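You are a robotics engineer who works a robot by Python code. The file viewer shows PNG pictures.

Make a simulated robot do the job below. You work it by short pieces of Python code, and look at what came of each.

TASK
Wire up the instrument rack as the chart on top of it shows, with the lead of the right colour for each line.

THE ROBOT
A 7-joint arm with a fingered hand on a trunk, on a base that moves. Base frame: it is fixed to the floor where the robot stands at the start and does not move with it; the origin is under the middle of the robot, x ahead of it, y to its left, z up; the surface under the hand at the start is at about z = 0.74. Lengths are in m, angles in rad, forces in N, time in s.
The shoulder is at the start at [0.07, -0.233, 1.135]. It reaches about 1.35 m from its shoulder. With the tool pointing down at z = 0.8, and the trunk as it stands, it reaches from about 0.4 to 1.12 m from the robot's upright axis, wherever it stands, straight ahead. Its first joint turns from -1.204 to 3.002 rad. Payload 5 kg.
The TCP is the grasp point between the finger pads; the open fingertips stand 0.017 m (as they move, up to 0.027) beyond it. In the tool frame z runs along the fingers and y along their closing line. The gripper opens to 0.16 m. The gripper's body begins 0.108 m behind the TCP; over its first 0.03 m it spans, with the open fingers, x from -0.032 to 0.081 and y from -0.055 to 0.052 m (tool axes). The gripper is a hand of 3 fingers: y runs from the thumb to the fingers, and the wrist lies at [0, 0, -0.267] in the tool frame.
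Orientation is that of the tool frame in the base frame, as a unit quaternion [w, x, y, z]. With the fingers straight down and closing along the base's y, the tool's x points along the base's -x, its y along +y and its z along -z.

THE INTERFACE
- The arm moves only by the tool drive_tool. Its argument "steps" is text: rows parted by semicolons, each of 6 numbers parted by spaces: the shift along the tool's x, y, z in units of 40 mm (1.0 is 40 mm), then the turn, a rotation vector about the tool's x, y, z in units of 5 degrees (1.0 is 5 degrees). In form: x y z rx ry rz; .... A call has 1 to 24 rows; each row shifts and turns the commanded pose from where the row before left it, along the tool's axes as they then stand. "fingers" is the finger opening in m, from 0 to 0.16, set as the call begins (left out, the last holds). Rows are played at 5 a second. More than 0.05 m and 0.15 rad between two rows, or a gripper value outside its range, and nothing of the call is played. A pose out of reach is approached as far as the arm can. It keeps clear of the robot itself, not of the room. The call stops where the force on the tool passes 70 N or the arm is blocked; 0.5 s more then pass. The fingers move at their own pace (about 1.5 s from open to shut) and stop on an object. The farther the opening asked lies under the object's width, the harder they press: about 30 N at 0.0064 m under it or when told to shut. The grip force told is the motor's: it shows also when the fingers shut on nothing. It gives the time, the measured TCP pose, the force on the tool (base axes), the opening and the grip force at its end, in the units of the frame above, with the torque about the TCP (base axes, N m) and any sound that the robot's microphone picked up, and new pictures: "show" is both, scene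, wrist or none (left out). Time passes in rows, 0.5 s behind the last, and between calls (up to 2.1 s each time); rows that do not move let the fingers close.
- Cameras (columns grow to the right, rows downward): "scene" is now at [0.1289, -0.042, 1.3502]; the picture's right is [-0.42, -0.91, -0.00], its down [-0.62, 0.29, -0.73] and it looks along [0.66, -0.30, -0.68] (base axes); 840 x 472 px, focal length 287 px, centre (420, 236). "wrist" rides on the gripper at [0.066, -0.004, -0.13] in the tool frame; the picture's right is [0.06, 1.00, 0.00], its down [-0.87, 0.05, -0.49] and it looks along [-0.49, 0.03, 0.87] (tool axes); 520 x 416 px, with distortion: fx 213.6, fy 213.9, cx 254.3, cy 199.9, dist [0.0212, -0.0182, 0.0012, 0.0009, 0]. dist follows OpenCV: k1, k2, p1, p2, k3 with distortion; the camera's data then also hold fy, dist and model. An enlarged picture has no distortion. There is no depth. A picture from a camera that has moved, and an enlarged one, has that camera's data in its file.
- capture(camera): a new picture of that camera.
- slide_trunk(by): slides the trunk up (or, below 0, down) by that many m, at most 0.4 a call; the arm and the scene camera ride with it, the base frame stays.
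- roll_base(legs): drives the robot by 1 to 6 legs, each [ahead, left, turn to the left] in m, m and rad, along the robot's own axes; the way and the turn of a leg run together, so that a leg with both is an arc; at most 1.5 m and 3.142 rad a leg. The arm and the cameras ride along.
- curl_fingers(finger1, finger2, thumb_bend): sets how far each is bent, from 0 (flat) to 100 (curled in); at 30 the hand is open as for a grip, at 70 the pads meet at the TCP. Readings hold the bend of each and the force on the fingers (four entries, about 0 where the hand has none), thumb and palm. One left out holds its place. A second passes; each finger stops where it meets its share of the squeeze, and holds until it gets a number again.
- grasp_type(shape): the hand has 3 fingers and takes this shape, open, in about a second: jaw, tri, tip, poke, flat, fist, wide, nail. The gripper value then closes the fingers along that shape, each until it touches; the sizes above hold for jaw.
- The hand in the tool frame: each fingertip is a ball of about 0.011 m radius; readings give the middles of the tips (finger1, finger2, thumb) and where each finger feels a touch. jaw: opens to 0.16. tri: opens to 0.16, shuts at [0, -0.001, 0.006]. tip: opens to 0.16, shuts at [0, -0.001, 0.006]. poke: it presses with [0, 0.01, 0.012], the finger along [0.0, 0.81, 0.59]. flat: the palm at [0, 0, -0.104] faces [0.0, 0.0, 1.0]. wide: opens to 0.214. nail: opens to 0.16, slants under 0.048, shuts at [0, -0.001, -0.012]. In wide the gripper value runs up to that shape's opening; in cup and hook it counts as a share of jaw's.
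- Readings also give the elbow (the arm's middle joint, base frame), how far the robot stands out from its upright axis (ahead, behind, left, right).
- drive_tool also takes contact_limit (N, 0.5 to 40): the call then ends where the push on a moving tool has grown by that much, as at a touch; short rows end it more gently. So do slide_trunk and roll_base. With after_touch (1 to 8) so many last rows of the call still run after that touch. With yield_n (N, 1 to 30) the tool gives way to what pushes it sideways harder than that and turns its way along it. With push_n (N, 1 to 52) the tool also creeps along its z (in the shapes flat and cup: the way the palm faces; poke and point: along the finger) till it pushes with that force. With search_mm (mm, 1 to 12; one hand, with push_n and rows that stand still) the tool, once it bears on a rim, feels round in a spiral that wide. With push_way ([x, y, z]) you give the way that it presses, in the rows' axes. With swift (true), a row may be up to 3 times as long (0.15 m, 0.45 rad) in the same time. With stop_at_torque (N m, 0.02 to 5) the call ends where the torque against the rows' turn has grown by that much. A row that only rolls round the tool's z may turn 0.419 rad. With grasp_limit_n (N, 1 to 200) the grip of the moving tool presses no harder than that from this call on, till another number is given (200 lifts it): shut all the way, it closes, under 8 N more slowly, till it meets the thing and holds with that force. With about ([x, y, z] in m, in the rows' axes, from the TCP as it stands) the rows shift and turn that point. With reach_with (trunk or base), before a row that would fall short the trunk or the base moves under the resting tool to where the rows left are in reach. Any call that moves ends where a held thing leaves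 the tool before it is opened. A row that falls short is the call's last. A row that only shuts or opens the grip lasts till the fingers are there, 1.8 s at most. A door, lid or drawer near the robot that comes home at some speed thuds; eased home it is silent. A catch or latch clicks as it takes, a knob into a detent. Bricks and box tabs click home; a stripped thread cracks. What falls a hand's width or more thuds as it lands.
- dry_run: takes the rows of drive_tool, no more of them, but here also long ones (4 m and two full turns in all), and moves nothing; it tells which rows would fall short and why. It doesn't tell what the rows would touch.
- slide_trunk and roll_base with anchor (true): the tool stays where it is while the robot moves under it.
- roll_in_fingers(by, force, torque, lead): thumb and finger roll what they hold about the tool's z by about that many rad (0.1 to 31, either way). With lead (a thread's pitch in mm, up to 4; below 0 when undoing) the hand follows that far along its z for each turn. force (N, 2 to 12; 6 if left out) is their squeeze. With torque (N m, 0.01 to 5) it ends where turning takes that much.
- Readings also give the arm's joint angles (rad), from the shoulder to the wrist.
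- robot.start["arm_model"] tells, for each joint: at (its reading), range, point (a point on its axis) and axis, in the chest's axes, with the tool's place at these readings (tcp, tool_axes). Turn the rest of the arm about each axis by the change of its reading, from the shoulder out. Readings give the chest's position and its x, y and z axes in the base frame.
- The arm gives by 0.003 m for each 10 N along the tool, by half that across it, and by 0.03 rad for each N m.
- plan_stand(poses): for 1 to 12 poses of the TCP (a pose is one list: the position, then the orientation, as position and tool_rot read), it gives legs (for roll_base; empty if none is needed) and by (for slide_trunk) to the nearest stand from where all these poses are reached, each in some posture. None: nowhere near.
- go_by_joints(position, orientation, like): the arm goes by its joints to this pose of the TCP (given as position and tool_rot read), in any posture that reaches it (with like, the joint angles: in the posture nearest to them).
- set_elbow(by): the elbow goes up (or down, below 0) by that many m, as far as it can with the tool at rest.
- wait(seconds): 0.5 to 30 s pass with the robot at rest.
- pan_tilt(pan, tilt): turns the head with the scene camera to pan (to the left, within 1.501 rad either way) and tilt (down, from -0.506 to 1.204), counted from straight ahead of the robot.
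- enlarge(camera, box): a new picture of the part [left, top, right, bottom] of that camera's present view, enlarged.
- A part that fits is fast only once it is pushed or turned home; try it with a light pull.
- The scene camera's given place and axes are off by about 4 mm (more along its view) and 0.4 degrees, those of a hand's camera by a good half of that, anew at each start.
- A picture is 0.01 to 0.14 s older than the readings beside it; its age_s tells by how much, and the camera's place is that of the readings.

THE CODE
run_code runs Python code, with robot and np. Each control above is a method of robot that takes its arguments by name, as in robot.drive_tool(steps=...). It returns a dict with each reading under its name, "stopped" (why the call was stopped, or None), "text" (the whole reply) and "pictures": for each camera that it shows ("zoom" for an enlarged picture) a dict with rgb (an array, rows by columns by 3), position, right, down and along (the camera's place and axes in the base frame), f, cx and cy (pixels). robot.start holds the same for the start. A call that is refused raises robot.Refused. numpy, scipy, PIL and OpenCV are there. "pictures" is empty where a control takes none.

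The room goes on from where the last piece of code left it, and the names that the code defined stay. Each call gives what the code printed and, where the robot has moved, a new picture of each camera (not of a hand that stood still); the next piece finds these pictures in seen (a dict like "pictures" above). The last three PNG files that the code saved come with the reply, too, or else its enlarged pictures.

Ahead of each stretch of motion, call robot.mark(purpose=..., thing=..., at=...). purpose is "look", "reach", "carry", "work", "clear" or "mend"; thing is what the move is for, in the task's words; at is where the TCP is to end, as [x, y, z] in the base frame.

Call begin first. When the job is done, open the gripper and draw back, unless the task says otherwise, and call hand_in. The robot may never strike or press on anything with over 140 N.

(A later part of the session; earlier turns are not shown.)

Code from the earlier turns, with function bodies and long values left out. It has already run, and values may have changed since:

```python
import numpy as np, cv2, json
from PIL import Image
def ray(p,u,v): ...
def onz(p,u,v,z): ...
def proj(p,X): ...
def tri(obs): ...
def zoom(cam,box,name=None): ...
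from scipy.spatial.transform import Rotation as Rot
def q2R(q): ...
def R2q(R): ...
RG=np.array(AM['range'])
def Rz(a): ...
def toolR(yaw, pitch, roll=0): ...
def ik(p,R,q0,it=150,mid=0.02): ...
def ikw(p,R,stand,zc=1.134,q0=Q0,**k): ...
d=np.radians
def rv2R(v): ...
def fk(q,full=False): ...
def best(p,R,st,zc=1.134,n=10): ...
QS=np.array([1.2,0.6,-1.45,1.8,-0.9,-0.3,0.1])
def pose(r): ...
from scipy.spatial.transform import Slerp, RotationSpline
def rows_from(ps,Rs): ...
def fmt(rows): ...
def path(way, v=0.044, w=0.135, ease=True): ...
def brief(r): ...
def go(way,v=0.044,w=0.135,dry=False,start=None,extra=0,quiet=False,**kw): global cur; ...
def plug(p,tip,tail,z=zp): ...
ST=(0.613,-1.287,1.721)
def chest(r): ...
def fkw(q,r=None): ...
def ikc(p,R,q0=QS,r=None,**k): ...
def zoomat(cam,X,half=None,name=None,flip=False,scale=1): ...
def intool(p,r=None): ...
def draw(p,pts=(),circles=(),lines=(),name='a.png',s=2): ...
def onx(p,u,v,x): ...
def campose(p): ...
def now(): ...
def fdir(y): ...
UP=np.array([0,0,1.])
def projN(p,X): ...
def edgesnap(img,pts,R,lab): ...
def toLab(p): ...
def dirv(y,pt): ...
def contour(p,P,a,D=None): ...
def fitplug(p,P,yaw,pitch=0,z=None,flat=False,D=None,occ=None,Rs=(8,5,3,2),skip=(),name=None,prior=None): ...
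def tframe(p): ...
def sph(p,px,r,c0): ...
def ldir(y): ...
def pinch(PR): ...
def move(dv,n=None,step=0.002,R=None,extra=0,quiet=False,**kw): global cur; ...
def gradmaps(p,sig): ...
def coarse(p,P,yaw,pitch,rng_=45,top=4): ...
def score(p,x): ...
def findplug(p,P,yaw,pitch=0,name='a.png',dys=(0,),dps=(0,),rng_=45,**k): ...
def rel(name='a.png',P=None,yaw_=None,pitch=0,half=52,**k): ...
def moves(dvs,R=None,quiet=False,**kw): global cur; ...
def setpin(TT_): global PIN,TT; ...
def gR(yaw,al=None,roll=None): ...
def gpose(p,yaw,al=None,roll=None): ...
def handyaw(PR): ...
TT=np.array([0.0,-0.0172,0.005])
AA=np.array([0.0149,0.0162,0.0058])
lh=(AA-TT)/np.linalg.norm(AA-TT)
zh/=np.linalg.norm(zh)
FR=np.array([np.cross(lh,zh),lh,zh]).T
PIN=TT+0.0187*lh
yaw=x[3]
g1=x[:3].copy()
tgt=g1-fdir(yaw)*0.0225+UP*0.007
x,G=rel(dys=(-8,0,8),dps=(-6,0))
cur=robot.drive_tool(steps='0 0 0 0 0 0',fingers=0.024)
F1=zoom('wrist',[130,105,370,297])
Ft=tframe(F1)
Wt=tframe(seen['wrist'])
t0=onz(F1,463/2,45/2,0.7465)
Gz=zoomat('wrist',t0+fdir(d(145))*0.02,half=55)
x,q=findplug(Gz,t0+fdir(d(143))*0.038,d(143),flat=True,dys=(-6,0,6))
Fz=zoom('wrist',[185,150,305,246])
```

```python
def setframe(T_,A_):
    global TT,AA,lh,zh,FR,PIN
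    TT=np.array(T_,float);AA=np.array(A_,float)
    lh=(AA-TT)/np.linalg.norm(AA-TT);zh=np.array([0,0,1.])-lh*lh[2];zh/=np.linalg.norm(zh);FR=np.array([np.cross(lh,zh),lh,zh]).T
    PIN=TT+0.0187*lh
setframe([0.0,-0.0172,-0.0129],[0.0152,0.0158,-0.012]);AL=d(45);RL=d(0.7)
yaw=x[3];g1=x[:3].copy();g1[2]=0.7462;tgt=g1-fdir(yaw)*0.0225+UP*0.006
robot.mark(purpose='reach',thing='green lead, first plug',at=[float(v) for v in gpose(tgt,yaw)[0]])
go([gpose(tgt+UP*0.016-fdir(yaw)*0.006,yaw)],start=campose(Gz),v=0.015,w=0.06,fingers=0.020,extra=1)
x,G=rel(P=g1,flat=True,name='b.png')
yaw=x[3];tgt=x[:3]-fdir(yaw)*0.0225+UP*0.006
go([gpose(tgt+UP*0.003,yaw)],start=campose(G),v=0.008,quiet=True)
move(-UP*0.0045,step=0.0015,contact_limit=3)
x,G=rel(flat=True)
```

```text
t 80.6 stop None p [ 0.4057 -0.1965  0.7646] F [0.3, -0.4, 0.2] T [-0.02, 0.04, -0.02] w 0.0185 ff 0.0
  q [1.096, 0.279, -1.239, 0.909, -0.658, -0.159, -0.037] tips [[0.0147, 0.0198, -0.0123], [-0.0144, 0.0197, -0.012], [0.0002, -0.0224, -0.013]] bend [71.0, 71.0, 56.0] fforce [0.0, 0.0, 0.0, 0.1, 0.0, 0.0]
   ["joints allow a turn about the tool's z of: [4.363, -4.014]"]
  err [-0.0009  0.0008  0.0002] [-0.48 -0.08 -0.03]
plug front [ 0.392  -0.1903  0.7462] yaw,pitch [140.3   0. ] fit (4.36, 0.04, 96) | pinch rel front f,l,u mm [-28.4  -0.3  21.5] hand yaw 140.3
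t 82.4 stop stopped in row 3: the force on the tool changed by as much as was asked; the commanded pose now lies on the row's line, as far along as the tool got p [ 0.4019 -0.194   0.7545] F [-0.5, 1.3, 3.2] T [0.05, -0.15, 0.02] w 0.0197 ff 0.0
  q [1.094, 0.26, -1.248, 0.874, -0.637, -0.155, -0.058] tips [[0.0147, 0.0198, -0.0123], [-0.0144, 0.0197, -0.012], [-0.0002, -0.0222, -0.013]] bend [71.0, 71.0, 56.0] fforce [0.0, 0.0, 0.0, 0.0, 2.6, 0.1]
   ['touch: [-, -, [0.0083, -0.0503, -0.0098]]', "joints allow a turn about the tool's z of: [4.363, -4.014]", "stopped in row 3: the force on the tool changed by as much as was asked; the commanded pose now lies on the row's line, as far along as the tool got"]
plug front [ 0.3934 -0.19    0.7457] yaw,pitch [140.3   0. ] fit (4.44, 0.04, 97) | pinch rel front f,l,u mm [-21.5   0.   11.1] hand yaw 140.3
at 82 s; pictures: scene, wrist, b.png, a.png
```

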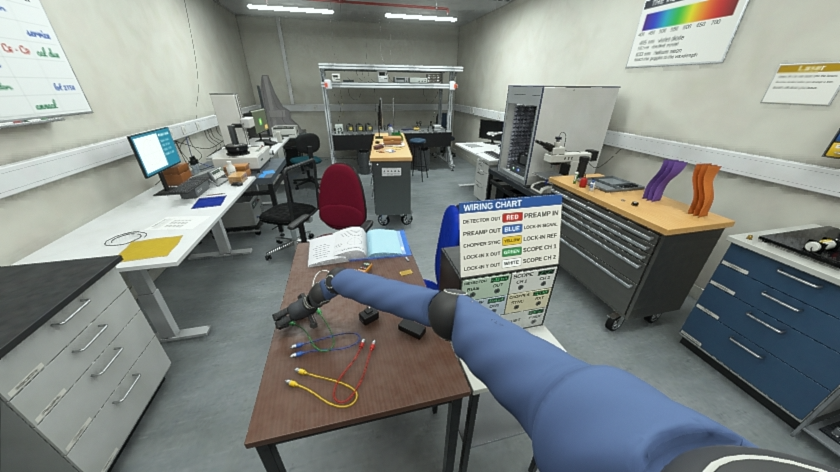

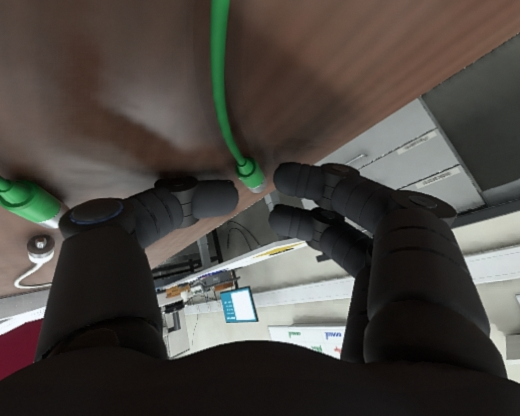

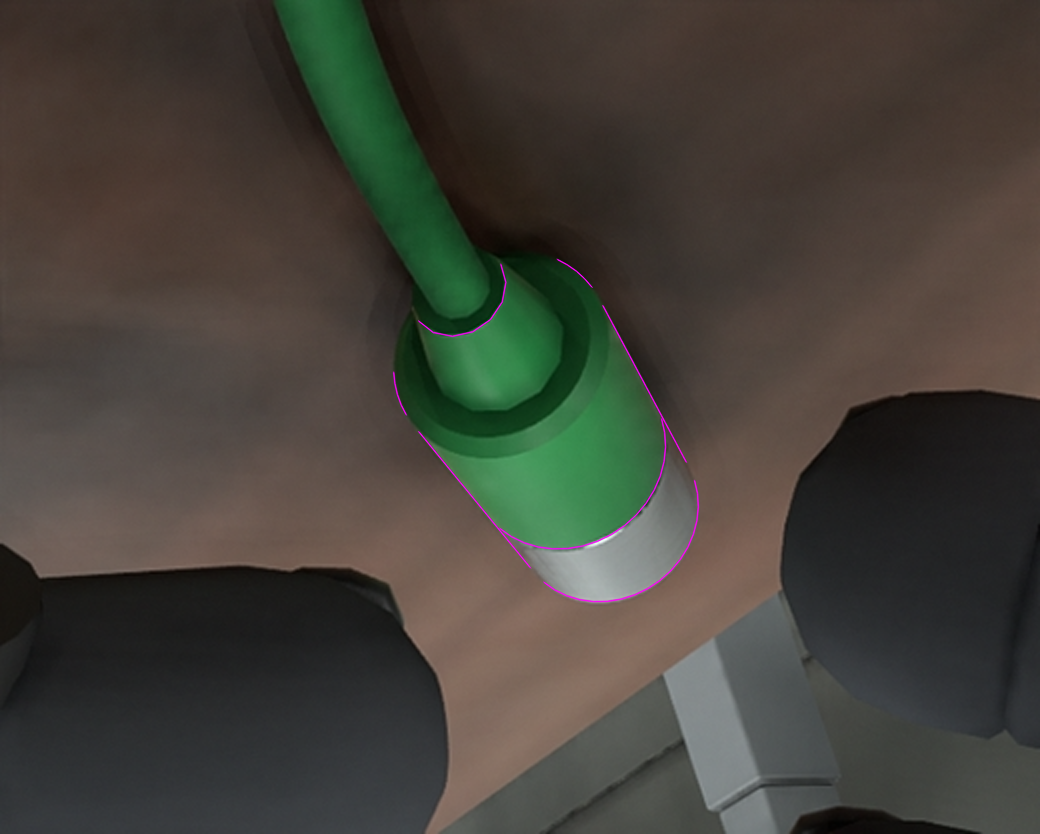

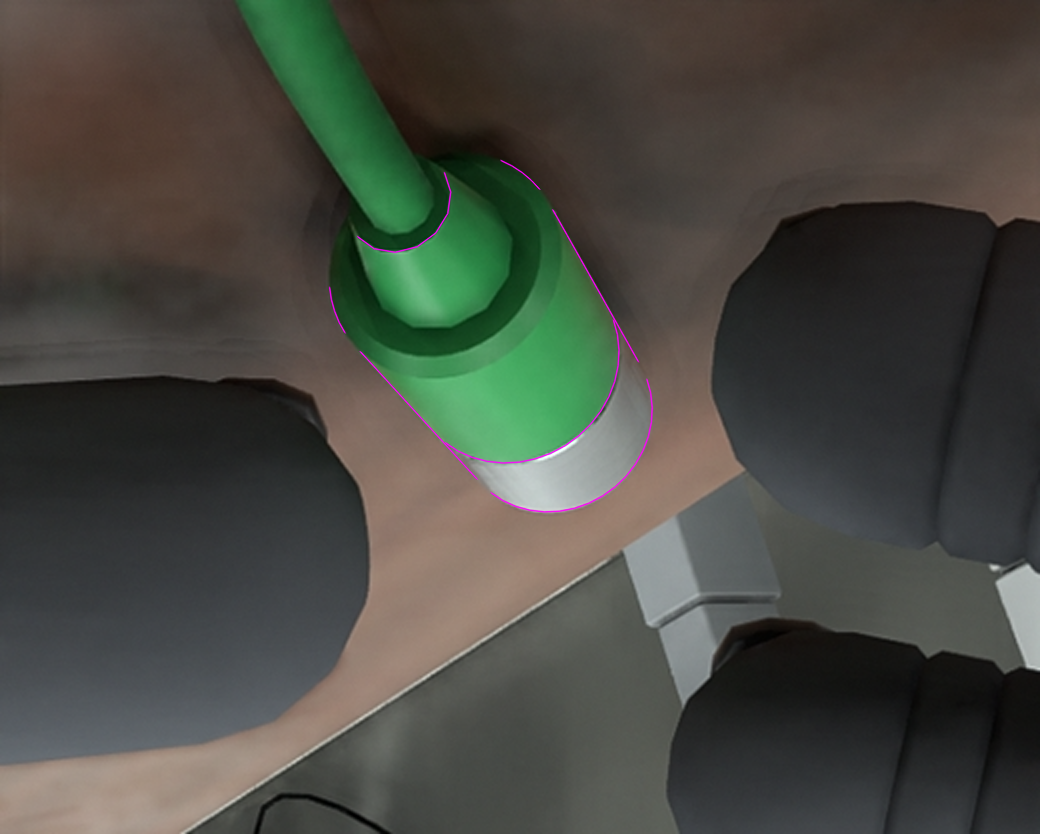

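```python
def frame(T_,A_):
    T_=np.array(T_,float);A_=np.array(A_,float);l=(A_-T_)/np.linalg.norm(A_-T_);return l,T_+0.0187*l
# mirrored pinch: thumb and finger 2, camera on top; left = toward the thumb
l2,PIN2=frame([0,-0.0172,0.005],[-0.0149,0.0162,0.0058]);lh2=-l2
z2=np.array([0,0,1.])-lh2*lh2[2];z2/=np.linalg.norm(z2);FR2=np.array([np.cross(lh2,z2),lh2,z2]).T
def gpose2(p,yaw,al,roll=0):
    R=toolR(yaw,al,roll)@FR2.T;return np.array(p,float)-R@PIN2,R
keys={'green':([0.41,-0.205,0.752],140),'yellow':([0.427,-0.476,0.752],147),'blue':([0.44,-0.36,0.752],183),'red':([0.683,-0.41,0.752],64),
 'p2':([0.8,-0.57,0.752],170),'p2c':([0.9,-0.57,0.752],130),'p2d':([1.1,-0.6,0.745],90),
 'SIGNAL':([1.027,-0.495,0.765],86.5),'YOUT':([1.3,-0.51,0.765],86.5),'DETOUT':([1.118,-0.5,0.945],86.5),'CH2':([1.3,-0.51,0.945],86.5)}
RGsave=RG.copy();RG=RG.copy();RG[6]=[-20,20]
for zc in (1.134,1.335,1.5):
    print(zc)
    for n,(p,y) in keys.items():
        q,e1,e2=ikw(*gpose2(p,d(y),d(68)),ST,zc,QS+[0,0,0,0,0.5,0,2.5],it=150)
        el=fk(q,True)[2][3]
        print('  %-8s'%n,q.round(2),round(e1,3),round(e2,3),'margin',np.minimum(q-RG[:,0],RG[:,1]-q).min().round(2),'elbow',(Rz(ST[2])@el+[ST[0],ST[1],zc]).round(2))
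RG=RGsave
```

```text
1.134
  green    [ 0.95  0.43 -0.96  1.33 -0.44 -0.27  2.16] 0.0 0.0 margin 0.84 elbow [ 0.97 -0.72  0.85]
  yellow   [ 0.68  0.65 -0.93  1.96 -0.44 -0.5   2.22] 0.0 0.0 margin 0.55 elbow [ 1.09 -0.83  0.79]
  blue     [ 1.12  0.59 -1.22  1.32 -0.72  0.5   1.98] 0.0 0.0 margin 0.75 elbow [ 1.04 -0.7   0.94]
  red      [ 0.94  0.62 -1.27  1.93 -0.39 -1.88  3.14] 0.0 0.0 margin 0.13 elbow [ 1.07 -0.75  0.87]
  p2       [ 0.53  1.34 -0.86  1.96 -0.44  0.5   2.1 ] 0.0 0.0 margin 0.56 elbow [ 1.35 -1.01  1.02]
  p2c      [ 0.27  1.58 -0.95  2.22  0.22 -0.14  2.37] 0.0 0.0 margin 0.3 elbow [ 1.38 -1.07  1.12]
  p2d      [ 0.17  1.7  -1.14  2.29  0.74 -0.67  2.43] 0.0 0.0 margin 0.22 elbow [ 1.38 -1.09  1.18]
  SIGNAL   [ 0.29  1.46 -0.9   2.23  0.37 -0.92  2.48] 0.0 0.0 margin 0.28 elbow [ 1.37 -1.05  1.06]
  YOUT     [ 0.28  1.79 -1.11  1.93  0.46 -0.41  2.82] 0.0 0.0 margin 0.58 elbow [ 1.38 -1.11  1.23]
  DETOUT   [ 0.69  1.79 -0.95  2.28 -0.2  -0.73  3.04] 0.0 0.0 margin 0.23 elbow [ 1.38 -1.14  1.22]
  CH2      [ 0.72  1.96 -1.16  2.05  0.03 -0.34  2.96] 0.0 0.0 margin 0.46 elbow [ 1.37 -1.21  1.29]
1.335
  green    [ 0.8   0.32 -0.98  1.05 -0.27 -0.07  1.93] 0.0 0.0 margin 0.72 elbow [ 0.91 -0.76  0.98]
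  yellow   [ 0.47  0.56 -0.94  1.71 -0.23 -0.3   1.89] 0.0 0.0 margin 0.81 elbow [ 1.06 -0.9   0.91]
  blue     [ 0.97  0.45 -1.26  1.   -0.69  0.6   1.71] 0.0 0.0 margin 0.77 elbow [ 0.97 -0.72  1.06]
  red      [ 1.03  0.54 -1.69  1.67 -0.42 -1.72  3.56] 0.0 0.0 margin 0.29 elbow [ 1.02 -0.73  1.08]
  p2       [ 0.39  1.14 -0.92  1.69 -0.43  0.53  1.82] 0.0 0.0 margin 0.82 elbow [ 1.3  -0.99  1.11]
  p2c      [ 0.12  1.3  -0.98  1.94  0.31 -0.02  2.15] 0.0 0.0 margin 0.58 elbow [ 1.35 -1.06  1.16]
  p2d      [-0.08  1.35 -1.    1.98  0.84 -0.52  2.26] 0.0 0.0 margin 0.53 elbow [ 1.36 -1.1   1.18]
  SIGNAL   [ 0.07  1.16 -0.87  1.95  0.64 -0.7   2.18] 0.0 0.0 margin 0.57 elbow [ 1.32 -1.07  1.09]
  YOUT     [ 0.06  1.47 -1.03  1.67  0.61 -0.34  2.66] 0.0 0.0 margin 0.85 elbow [ 1.37 -1.08  1.25]
  DETOUT   [ 0.25  1.59 -0.97  2.14  0.42 -0.73  2.6 ] 0.0 0.0 margin 0.38 elbow [ 1.38 -1.08  1.33]
  CH2      [ 0.24  1.76 -1.11  1.91  0.48 -0.41  2.8 ] 0.0 0.0 margin 0.6 elbow [ 1.38 -1.1   1.42]
1.5
  green    [ 0.8   0.12 -1.04  0.52 -0.16  0.27  1.83] 0.0 0.0 margin 0.49 elbow [ 0.8  -0.77  1.13]
  yellow   [ 0.4   0.45 -0.98  1.39 -0.12 -0.06  1.73] 0.0 0.0 margin 0.85 elbow [ 1.01 -0.93  1.03]
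  blue     [ 0.95  0.22 -1.57  0.5  -0.42  0.93  1.74] 0.0 0.0 margin 0.47 elbow [ 0.85 -0.72  1.18]
  red      [ 0.23  0.03 -0.63  1.23  1.12 -0.47  1.39] 0.0 0.0 margin 0.34 elbow [ 0.8  -1.03  0.96]
  p2       [ 0.37  0.94 -0.99  1.36 -0.45  0.64  1.6 ] 0.0 0.0 margin 1.01 elbow [ 1.24 -0.97  1.18]
  p2c      [ 0.06  1.05 -0.97  1.62  0.31  0.15  2.03] 0.0 0.0 margin 0.9 elbow [ 1.29 -1.07  1.2 ]
  p2d      [-0.15  1.05 -0.88  1.64  0.77 -0.31  2.21] 0.0 0.0 margin 0.7 elbow [ 1.3  -1.14  1.2 ]
  SIGNAL   [ 0.01  0.91 -0.83  1.62  0.65 -0.46  2.11] 0.0 0.0 margin 0.81 elbow [ 1.25 -1.09  1.14]
  YOUT     [-0.01  1.16 -0.91  1.34  0.6  -0.16  2.54] 0.0 0.0 margin 0.86 elbow [ 1.32 -1.09  1.25]
  DETOUT   [ 0.09  1.33 -0.94  1.91  0.61 -0.61  2.38] 0.0 0.0 margin 0.61 elbow [ 1.36 -1.07  1.34]
  CH2      [ 0.07  1.5  -1.04  1.69  0.6  -0.35  2.67] 0.0 0.0 margin 0.82 elbow [ 1.38 -1.08  1.43]
at 82 s; pictures: none, as the robot has not moved
```

```python
yaw=x[3];g1=x[:3].copy();g1[2]=0.7462
robot.mark(purpose='mend',thing='green lead, first plug: new grip with a level hand',at=[float(v) for v in gpose2(g1-fdir(yaw)*0.04+UP*0.035,yaw,d(68))[0]])
go([gpose(g1-fdir(yaw)*0.035+UP*0.075,yaw,d(52))],start=campose(G),v=0.025,w=0.08,quiet=True)
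cur=robot.grasp_type(shape='tip')
lh,FR,PIN=lh2,FR2,PIN2;AL=d(68);RL=d(3.7)
st=now();hov=gpose(g1-fdir(yaw)*0.04+UP*0.035,yaw)
Rm=Slerp([0,1],Rot.from_matrix([st[1],hov[1]]))([0.3,0.75]).as_matrix()
way=[(st[0]+UP*0.05,Rm[0]),(hov[0]+UP*0.05,Rm[1]),hov]
go(way,start=st,dry=True)
go(way,start=st,fingers=0.019)
x,G=rel(P=g1,yaw_=yaw,flat=True,half=65)
z=zoomat('scene',cur['position'],name='b.png')
```

```text
19 rows: every row is in reach
fingertips at the last pose, as now bent (base frame): [[0.456, -0.144, 0.828], [0.471, -0.142, 0.802], [0.376, -0.289, 0.757]]
t 89.0 stop None p [ 0.4237 -0.218   0.7876] F [0.1, 0.2, 0.1] T [0.02, -0.02, -0.01] w 0.0192 ff 0.1
  q [0.614, 0.143, -0.349, 1.108, -0.616, -0.291, 1.539] tips [[0.0155, 0.0197, 0.0056], [-0.0153, 0.0208, 0.006], [-0.0001, -0.0208, 0.0049]] bend [65.0, 65.0, 65.0] fforce [0.0, 0.0, 0.1, 0.0, 0.0, 0.1]
   ["joints allow a turn about the tool's z of: [1.92, -6.109]"]
  err [-0.0006  0.001  -0.0023] [0.   0.15 0.17]
plug front [ 0.394  -0.189   0.7457] yaw,pitch [140.1   0. ] fit (3.71, 0.02, 84) | pinch rel front f,l,u mm [-39.    0.8  33.1] hand yaw 140.6
at 89 s; pictures: scene, wrist, a.png, b.png
```

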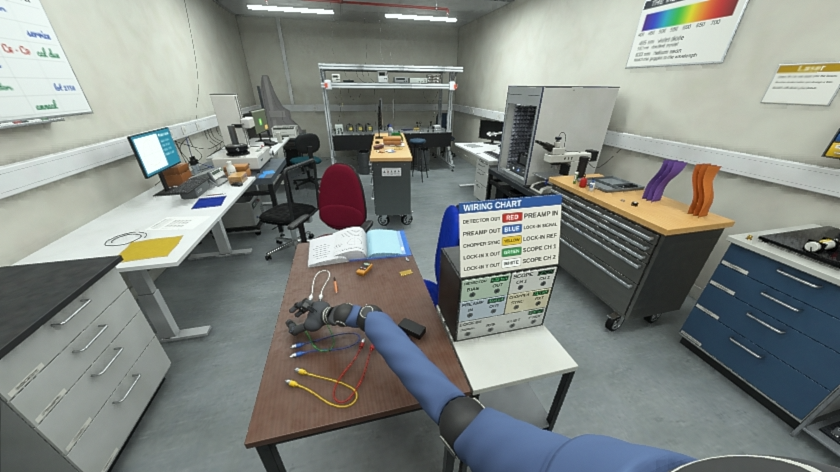

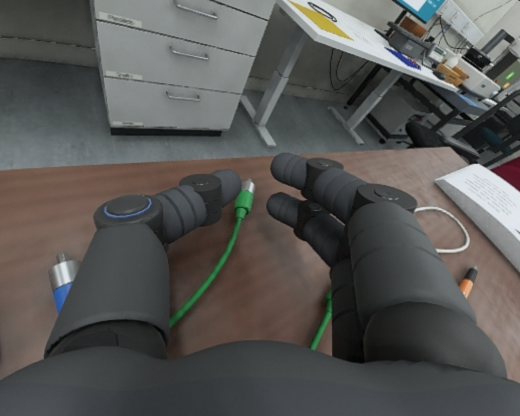

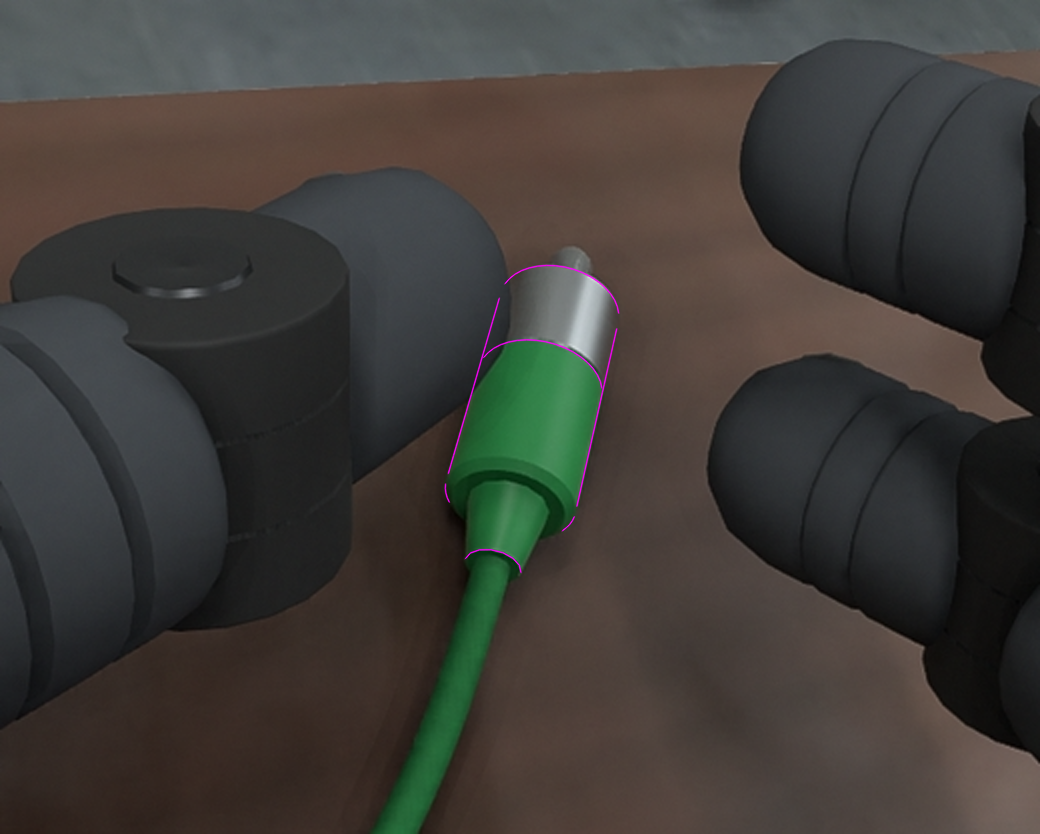

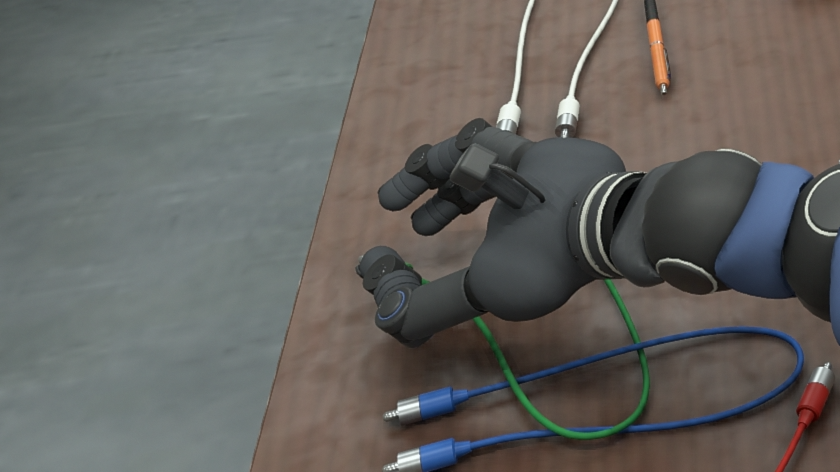

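```python
print(cur['elbow'],cur['chest position'])
p,R,ps=fkw(np.array(cur['joint angles']));print(ps)
c,B=chest(cur);q=np.array(cur['joint angles']);pT,RT=fk(q)
def selfmotion(sign=1,N=16):
    c,B=chest(cur);q=np.array(cur['joint angles']);pT,RT=fk(q);nprev=None
    for k in range(N):
        pp,RR,ps,ax=fk(q,True);J=np.vstack([np.cross(ax,pp-ps).T,ax.T]);n=np.linalg.svd(J)[2][-1]
        if nprev is None:
            if (fk(q+0.01*n,True)[2][3][2]-ps[3][2])*sign<0:n=-n
        elif n@nprev<0:n=-n
        nprev=n
        if k%2==0:print(q.round(2),(c+B@ps[3]).round(2))
        q,_,_=ik(pT,RT,q+0.15*n,it=20,mid=0)
selfmotion()
```

```text
[0.8439, -0.8291, 0.9009] [0.6091, -1.2837, 1.3351]
[[ 0.737  -1.1961  1.3358]
 [ 0.824  -1.1831  1.336 ]
 [ 0.8339 -1.0848  1.1995]
 [ 0.84   -0.8277  0.8997]
 [ 0.6884 -0.4297  0.8998]
 [ 0.6108 -0.3773  0.8895]
 [ 0.5714 -0.3449  0.8688]]
[ 0.61  0.14 -0.35  1.11 -0.62 -0.29  1.54] [ 0.84 -0.83  0.9 ]
[ 0.66  0.23 -0.55  1.12 -0.53 -0.21  1.7 ] [ 0.88 -0.81  0.92]
[ 0.72  0.31 -0.75  1.13 -0.43 -0.14  1.86] [ 0.91 -0.79  0.95]
[ 0.8   0.37 -0.95  1.14 -0.33 -0.09  2.01] [ 0.94 -0.76  0.98]
[ 0.89  0.42 -1.16  1.15 -0.22 -0.06  2.17] [ 0.96 -0.74  1.02]
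[ 0.99  0.45 -1.37  1.16 -0.11 -0.04  2.32] [ 0.97 -0.72  1.05]
[ 1.09  0.46 -1.58  1.16  0.   -0.03  2.47] [ 0.97 -0.7   1.09]
[ 1.19  0.44 -1.8   1.16  0.12 -0.04  2.62] [ 0.96 -0.68  1.13]
at 89 s; pictures: none, as the robot has not moved
```

```python
yaw=x[3];tgt=x[:3]-fdir(yaw)*0.022+UP*0.0055
robot.mark(purpose='reach',thing='green lead, first plug',at=[float(v) for v in gpose(tgt,yaw)[0]])
go([gpose(tgt+UP*0.012-fdir(yaw)*0.004,yaw),gpose(tgt+UP*0.003,yaw)],start=campose(G),v=0.010,quiet=True)
move(-UP*0.006,step=0.0015,contact_limit=3)
x,G=rel(flat=True)
```

```text
t 91.8 stop stopped in row 4: the force on the tool changed by as much as was asked; the commanded pose now lies on the row's line, as far along as the tool got p [ 0.4129 -0.2069  0.7608] F [-0.3, -0.2, 0.9] T [-0.02, 0.04, 0.03] w 0.0191 ff 0.1
  q [0.635, 0.117, -0.36, 1.014, -0.579, -0.244, 1.491] tips [[0.0155, 0.0197, 0.0056], [-0.0153, 0.0208, 0.006], [-0.0001, -0.0208, 0.0049]] bend [65.0, 65.0, 65.0] fforce [0.0, 0.1, 0.0, 0.0, 0.5, 0.0]
   ['touch: [-, -, [-0.0069, -0.0238, 0.0193]]', "joints allow a turn about the tool's z of: [1.92, -6.109]", "stopped in row 4: the force on the tool changed by as much as was asked; the commanded pose now lies on the row's line, as far along as the tool got"]
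plug front [ 0.3941 -0.1898  0.7452] yaw,pitch [139.9   0. ] fit (4.18, 0.03, 96) | pinch rel front f,l,u mm [-22.9  -0.8   6. ] hand yaw 140.0
at 92 s; pictures: scene, wrist, a.png
```

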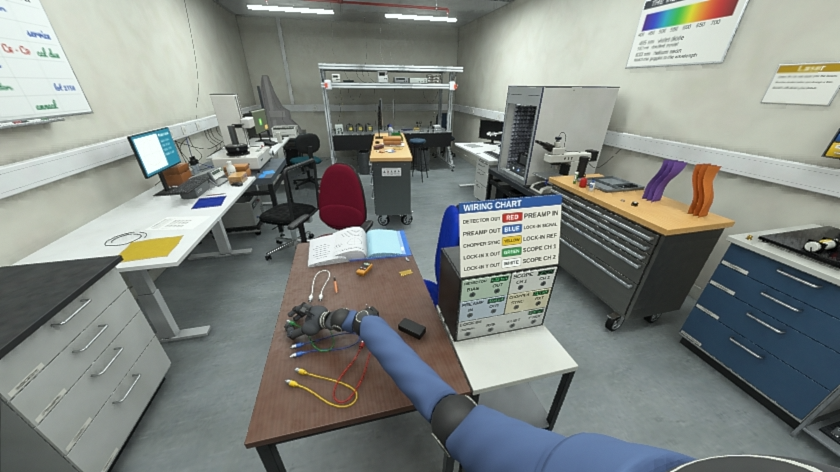

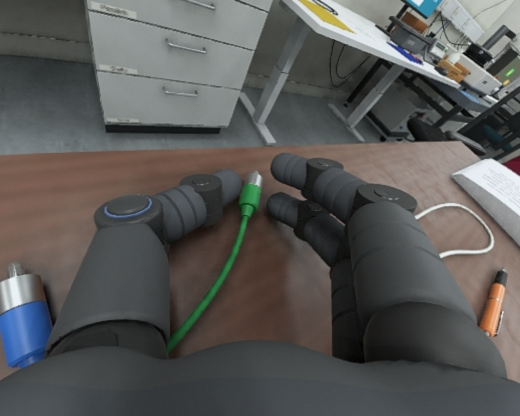

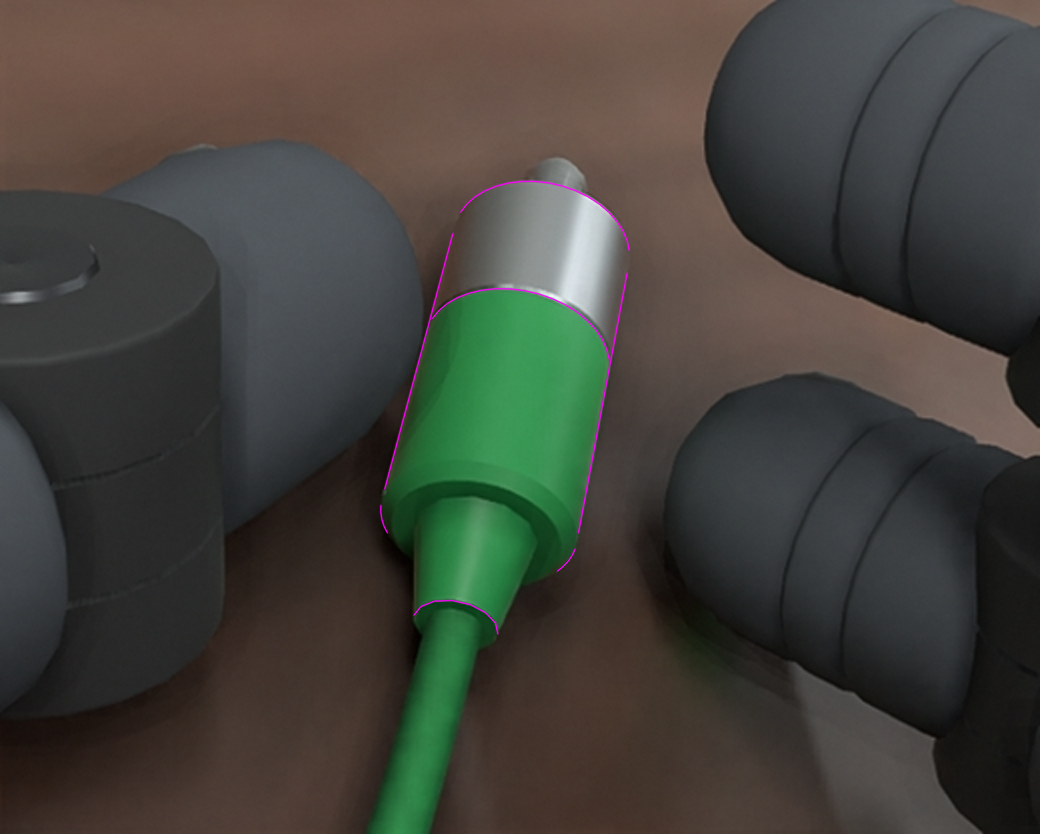

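```python
cur=robot.drive_tool(steps='0 0 0 0 0 0',fingers=0.0,grasp_limit_n=7);brief(cur)
x,G=rel(dys=(-6,0,6),dps=(0,))
```

```text
t 93.1 stop None p [ 0.4118 -0.2068  0.7623] F [-0.7, 0.2, 1.9] T [0.07, -0.03, -0.01] w 0.0029 ff 6.7
  q [0.635, 0.117, -0.36, 1.014, -0.578, -0.244, 1.491] tips [[0.0143, 0.0086, 0.0049], [-0.0151, 0.0147, 0.0062], [0.0004, -0.014, 0.0045]] bend [71.0, 68.0, 69.0] fforce [0.0, 3.4, 0.1, 0.0, 0.9, 0.0]
   ['mean force: [0.09, 0.04, 1.18]', 'touch: [-, [-0.0186, 0.0107, 0.0154], [-0.0083, -0.0059, 0.0065]]', "joints allow a turn about the tool's z of: [1.92, -6.109]"]
plug front [ 0.3952 -0.1884  0.7449] yaw,pitch [141.7  -1. ] fit (2.2, 0.38, 52) | pinch rel front f,l,u mm [-23.2   1.9   6.5] hand yaw 140.0
at 93 s; pictures: scene, wrist, a.png
```

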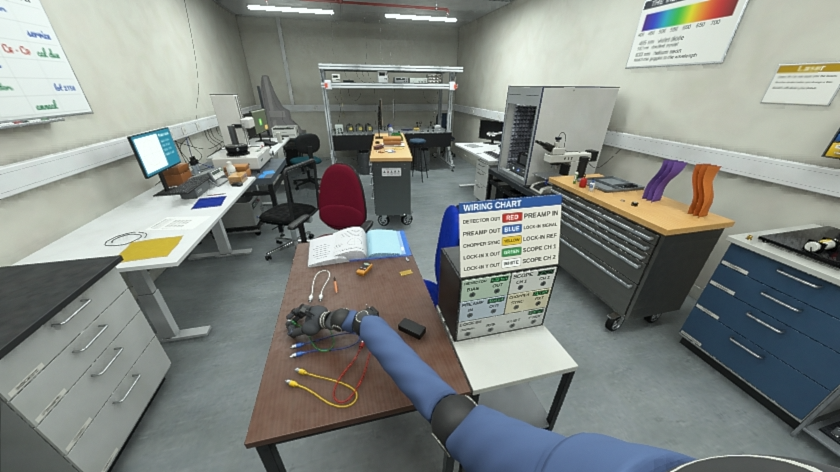

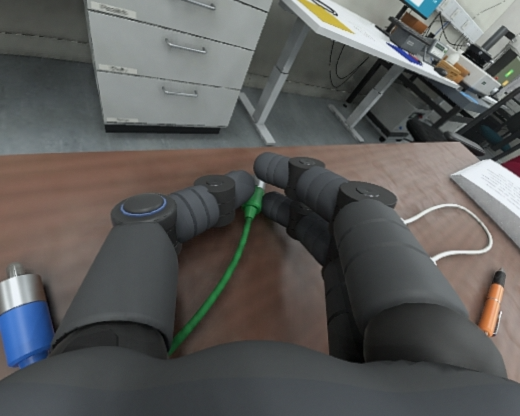

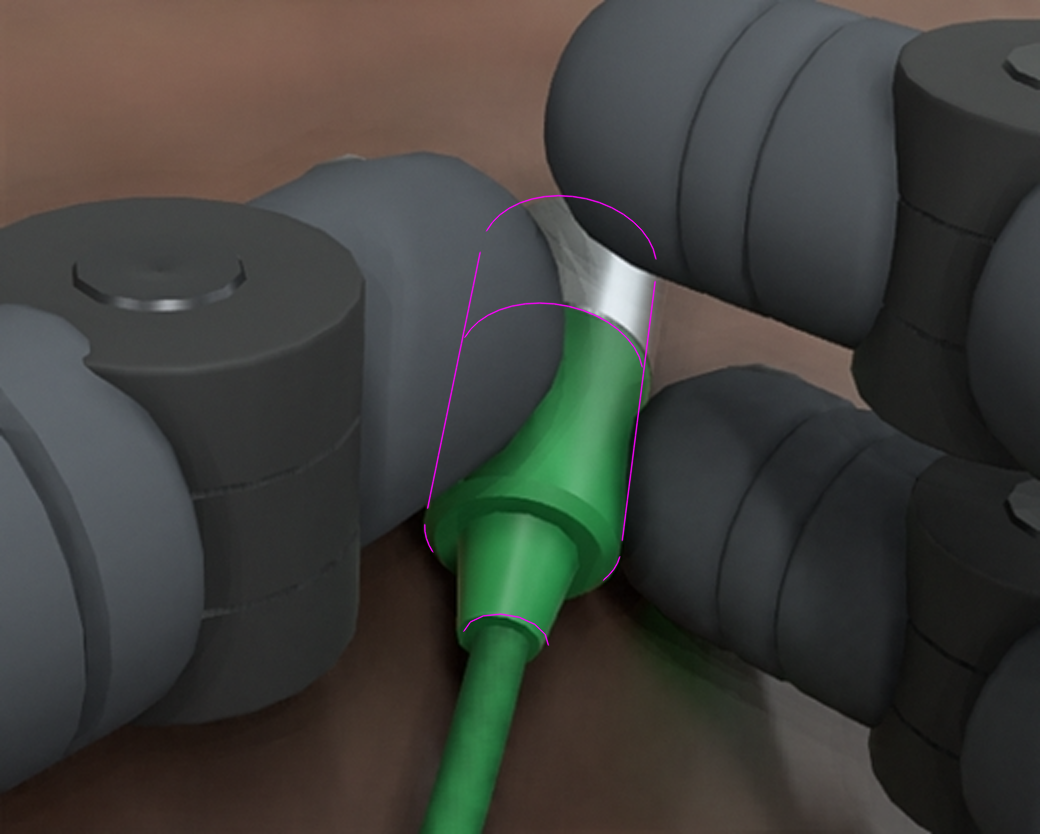

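```python
robot.mark(purpose='carry',thing='green lead, first plug',at=[float(v) for v in np.array(cur['position'])+[0,0,0.008]])
move(UP*0.008,step=0.002,extra=2)
x,G=rel(dys=(-6,0,6),dps=(0,8))
```

```text
t 94.7 stop None p [ 0.4122 -0.2068  0.7683] F [0.5, -0.5, 0.0] T [0.02, 0.01, -0.01] w 0.0019 ff 3.1
  q [0.635, 0.117, -0.356, 1.028, -0.585, -0.258, 1.499] tips [[0.0143, 0.0086, 0.0049], [-0.0157, 0.0127, 0.007], [0.0004, -0.0124, 0.0051]] bend [71.0, 68.0, 70.0] fforce [0.0, 2.3, 0.1, 0.0, 2.3, 0.1]
   ['mean force: [-0.31, 0.32, -0.18]', 'touch: [-, [-0.0129, 0.0049, 0.0075], [-0.0078, -0.0062, 0.0065]]', "joints allow a turn about the tool's z of: [1.92, -6.109]"]
plug front [ 0.3946 -0.1875  0.7516] yaw,pitch [137.1  -0.6] fit (2.34, 0.23, 58) | pinch rel front f,l,u mm [-23.6   0.6   7.6] hand yaw 140.0
at 95 s; pictures: scene, wrist, a.png
```

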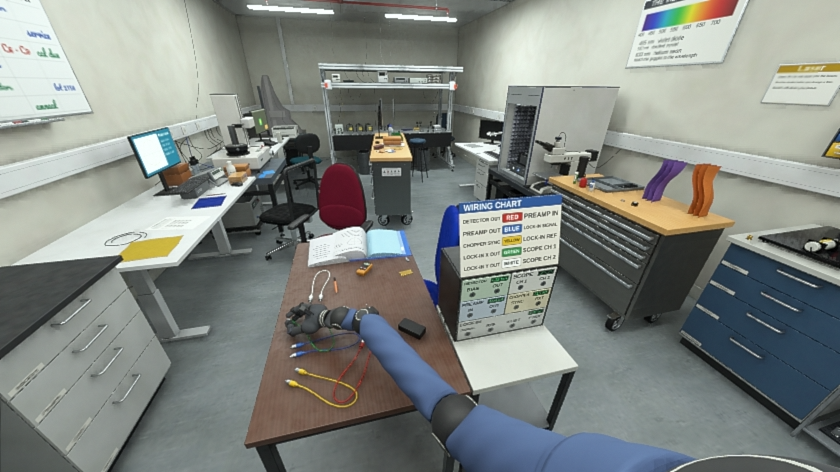

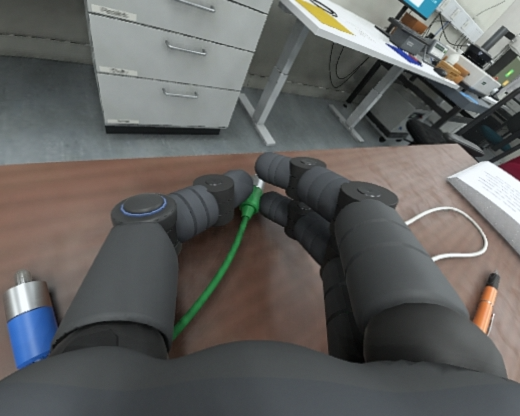

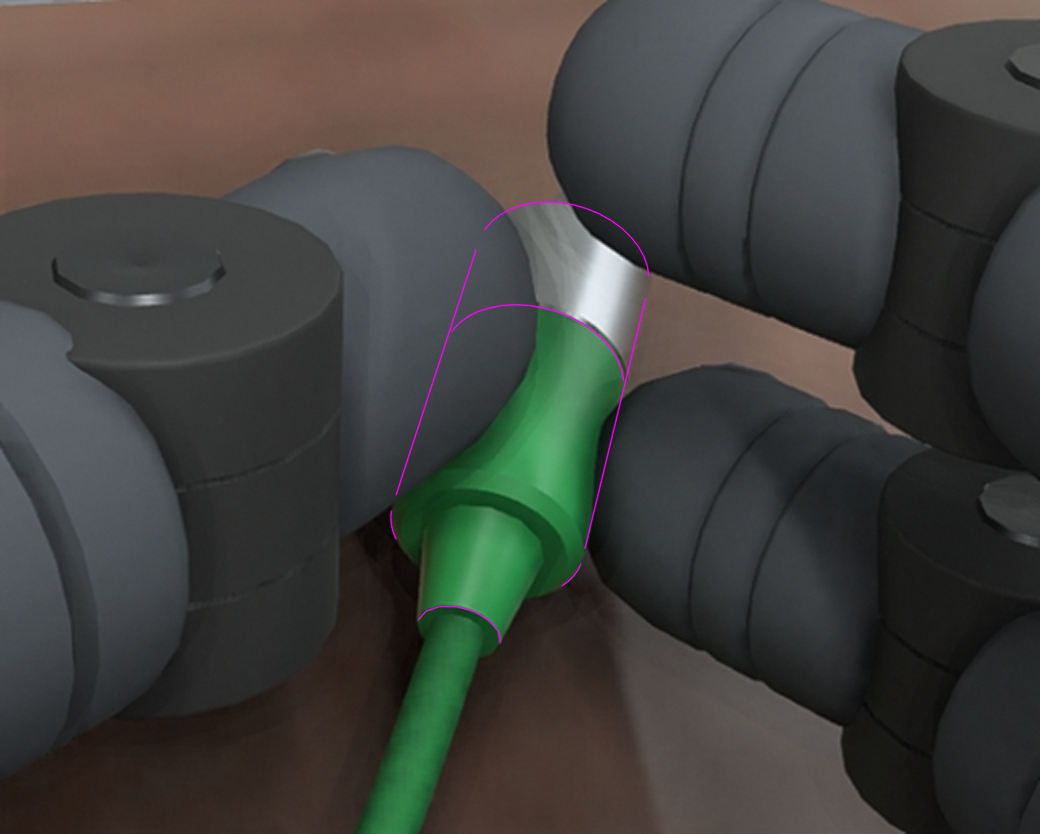

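```python
Tc=np.array([0.0002,-0.0148,0.005]);Ac=np.array([-0.0153,0.0142,0.0062])
def mkframe(T_,A_):
    l=(T_-A_)/np.linalg.norm(T_-A_);z=np.array([0,0,1.])-l*l[2];z/=np.linalg.norm(z)
    return l,np.array([np.cross(l,z),l,z]).T,T_-0.0175*l
lh_,FR_,PIN_=mkframe(Tc,Ac);print(lh_,PIN_)
for al in (60,64,66,68,70,72):
    bestr=None
    for rl in np.arange(-6,10,.25):
        R=toolR(0,d(al),d(rl))@FR_.T;dn=-R[2]
        dep=dict(Tn=(Tc+[-0.007,-0.003,0.0144])@dn,Td=(Tc+[0,-0.0145,-0.022])@dn+0.0135,Tp=(Tc+[0,-0.03,-0.063])@dn+0.016,An=(Ac+[-0.006,-0.0006,0.0126])@dn,Ab=Ac@dn+0.0095)
        m=max(dep.values());off=(m-Tc@dn-0.0072,m-Ac@dn-0.0072)
        if bestr is None or sum(off)<sum(bestr[1]):bestr=(rl,off,{k:round((m-v)*1000,1) for k,v in dep.items()})
    print(al,bestr[0],np.round(np.array(bestr[1])*1000,1),bestr[2])
print('now',np.degrees(Rot.from_matrix(now()[1]@FR_@np.diag([-1,1,-1.])).as_euler('ZXY')))
```

```text
[ 0.4711 -0.8813 -0.0365] [-0.008   0.0006  0.0056]
60 4.5 [6.6 4.1] {'Tn': np.float64(0.0), 'Td': np.float64(6.2), 'Tp': np.float64(18.8), 'An': np.float64(0.0), 'Ab': np.float64(1.8)}
64 4.25 [6.  3.5] {'Tn': np.float64(0.0), 'Td': np.float64(4.0), 'Tp': np.float64(13.7), 'An': np.float64(0.1), 'Ab': np.float64(1.2)}
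66 4.25 [5.6 3.2] {'Tn': np.float64(0.0), 'Td': np.float64(2.8), 'Tp': np.float64(11.2), 'An': np.float64(0.0), 'Ab': np.float64(0.9)}
68 4.25 [5.3 2.8] {'Tn': np.float64(0.0), 'Td': np.float64(1.7), 'Tp': np.float64(8.7), 'An': np.float64(0.0), 'Ab': np.float64(0.5)}
70 4.25 [4.9 2.5] {'Tn': np.float64(0.0), 'Td': np.float64(0.6), 'Tp': np.float64(6.2), 'An': np.float64(0.0), 'Ab': np.float64(0.2)}
72 4.75 [5.  2.3] {'Tn': np.float64(0.5), 'Td': np.float64(0.0), 'Tp': np.float64(4.3), 'An': np.float64(0.1), 'Ab': np.float64(0.0)}
now [139.271    7.8385 -68.2039]
at 95 s; pictures: none, as the robot has not moved
```

```python
lh,FR,PIN=lh_,FR_,PIN_;AL=d(69.5);RL=d(4.25)
st=now();yaw=handyaw(st)
robot.mark(purpose='work',thing='green lead, first plug: seat it in the pinch',at=[float(v) for v in st[0]-UP*0.01])
go([gpose(pinch(st)-UP*0.005,yaw)],start=st,v=0.003,w=0.03,quiet=True)
move(-UP*0.009,step=0.0015,contact_limit=7)
x,G=rel(dys=(-6,0,6),dps=(0,8))
```

```text
t 97.3 stop stopped in row 5: the force on the tool changed by as much as was asked; the commanded pose now lies on the row's line, as far along as the tool got p [ 0.4106 -0.2059  0.762 ] F [-0.7, -0.1, 2.3] T [0.01, 0.03, -0.01] w 0.0014 ff 6.9
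  q [0.621, 0.117, -0.377, 1.03, -0.529, -0.232, 1.431] tips [[0.0151, 0.0063, 0.004], [-0.0157, 0.0127, 0.007], [-0.0002, -0.012, 0.0052]] bend [72.0, 68.0, 69.0] fforce [0.0, 5.3, 0.0, 0.1, 5.9, 0.0]
   ['touch: [-, [-0.0131, 0.0043, 0.0075], [-0.0065, -0.0044, 0.0062]]', "joints allow a turn about the tool's z of: [1.92, -6.109]", "stopped in row 5: the force on the tool changed by as much as was asked; the commanded pose now lies on the row's line, as far along as the tool got"]
plug front [ 0.3921 -0.1858  0.7461] yaw,pitch [140.8   3.5] fit (2.12, 0.39, 51) | pinch rel front f,l,u mm [-25.    1.1   8.3] hand yaw 139.2
at 97 s; pictures: scene, wrist, a.png
```

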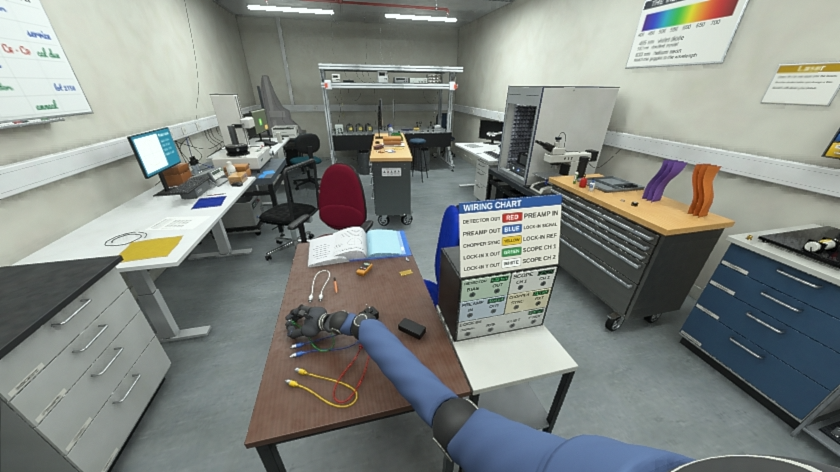

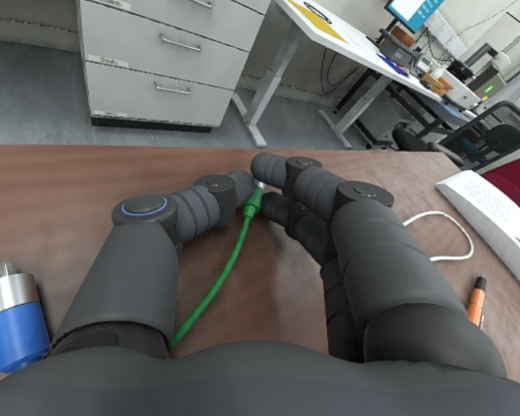

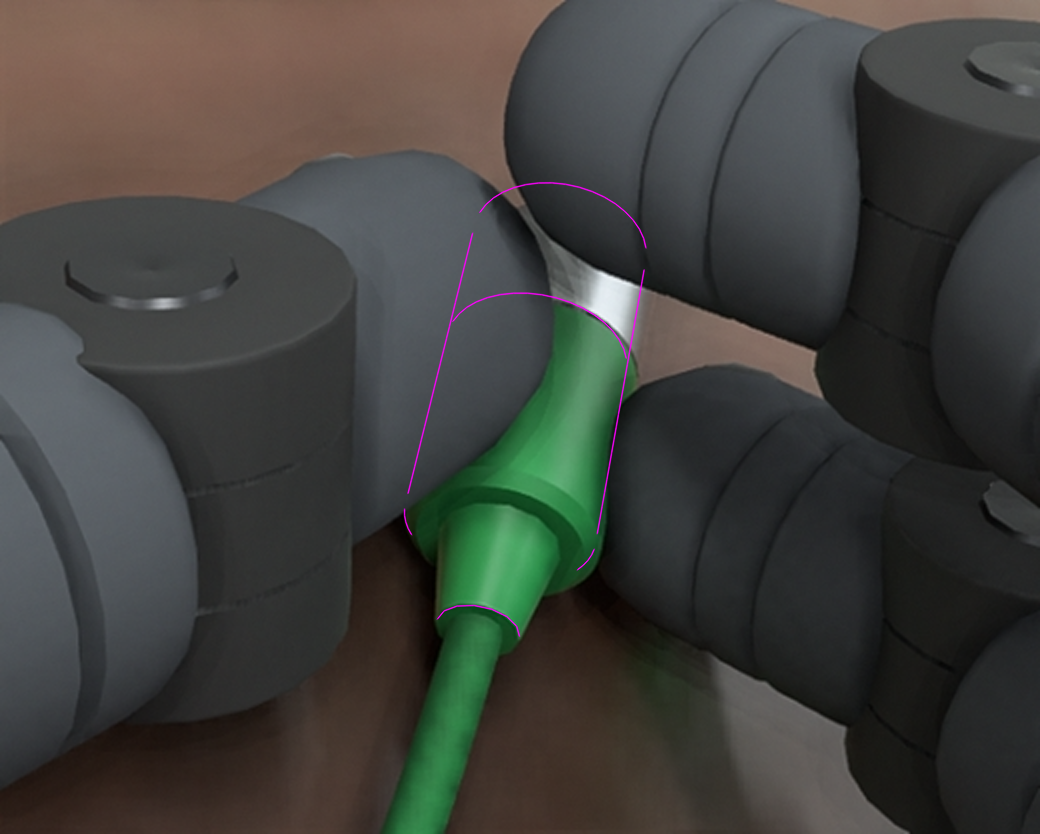

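```python
cur=robot.drive_tool(steps='0 0 0 0 0 0',fingers=0.012);brief(cur)
x,G=rel(flat=True,name='b.png')
yaw=x[3];st=campose(G);v=x[:3]-fdir(yaw)*0.022-pinch(st);v[2]=0
print(v)
move(v-UP*0.0005,n=1,quiet=True)
move(-UP*0.005,step=0.001,contact_limit=4)
x,G=rel(flat=True)
```

```text
t 98.2 stop None p [ 0.4133 -0.206   0.7612] F [0.4, -0.5, 0.5] T [-0.02, -0.01, -0.01] w 0.0109 ff 0.0
  q [0.621, 0.119, -0.377, 1.03, -0.531, -0.232, 1.433] tips [[0.0155, 0.0107, 0.0052], [-0.0152, 0.0181, 0.0069], [-0.0002, -0.0167, 0.0052]] bend [70.0, 66.0, 67.0] fforce [0.0, 0.0, 0.0, 0.1, 0.1, 0.1]
   ['mean force: [-0.5, -0.14, 1.52]', "joints allow a turn about the tool's z of: [1.92, -6.109]"]
plug front [ 0.3957 -0.1867  0.7456] yaw,pitch [136.9   0. ] fit (3.17, 0.03, 70) | pinch rel front f,l,u mm [-23.5   1.1   5.2] hand yaw 139.2
[-0.0003  0.0019  0.    ]
t 100.1 stop stopped in row 4: the force on the tool changed by as much as was asked; the commanded pose now lies on the row's line, as far along as the tool got p [ 0.4127 -0.2054  0.7619] F [0.1, 0.0, 1.4] T [-0.01, 0.0, -0.03] w 0.0118 ff 0.1
  q [0.625, 0.117, -0.375, 1.025, -0.532, -0.23, 1.431] tips [[0.0152, 0.0163, 0.006], [-0.0147, 0.0167, 0.006], [0.0002, -0.018, 0.0057]] bend [68.0, 67.0, 67.0] fforce [0.0, 0.0, 0.1, 0.1, 1.0, 0.0]
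   ['touch: [-, -, [-0.0067, -0.021, 0.0162]]', "joints allow a turn about the tool's z of: [1.92, -6.109]", "stopped in row 4: the force on the tool changed by as much as was asked; the commanded pose now lies on the row's line, as far along as the tool got"]
plug front [ 0.3964 -0.1859  0.7467] yaw,pitch [136.9   0. ] fit (3.49, 0.16, 84) | pinch rel front f,l,u mm [-22.5  -0.2   5.7] hand yaw 139.2
at 100 s; pictures: scene, wrist, b.png, a.png
```

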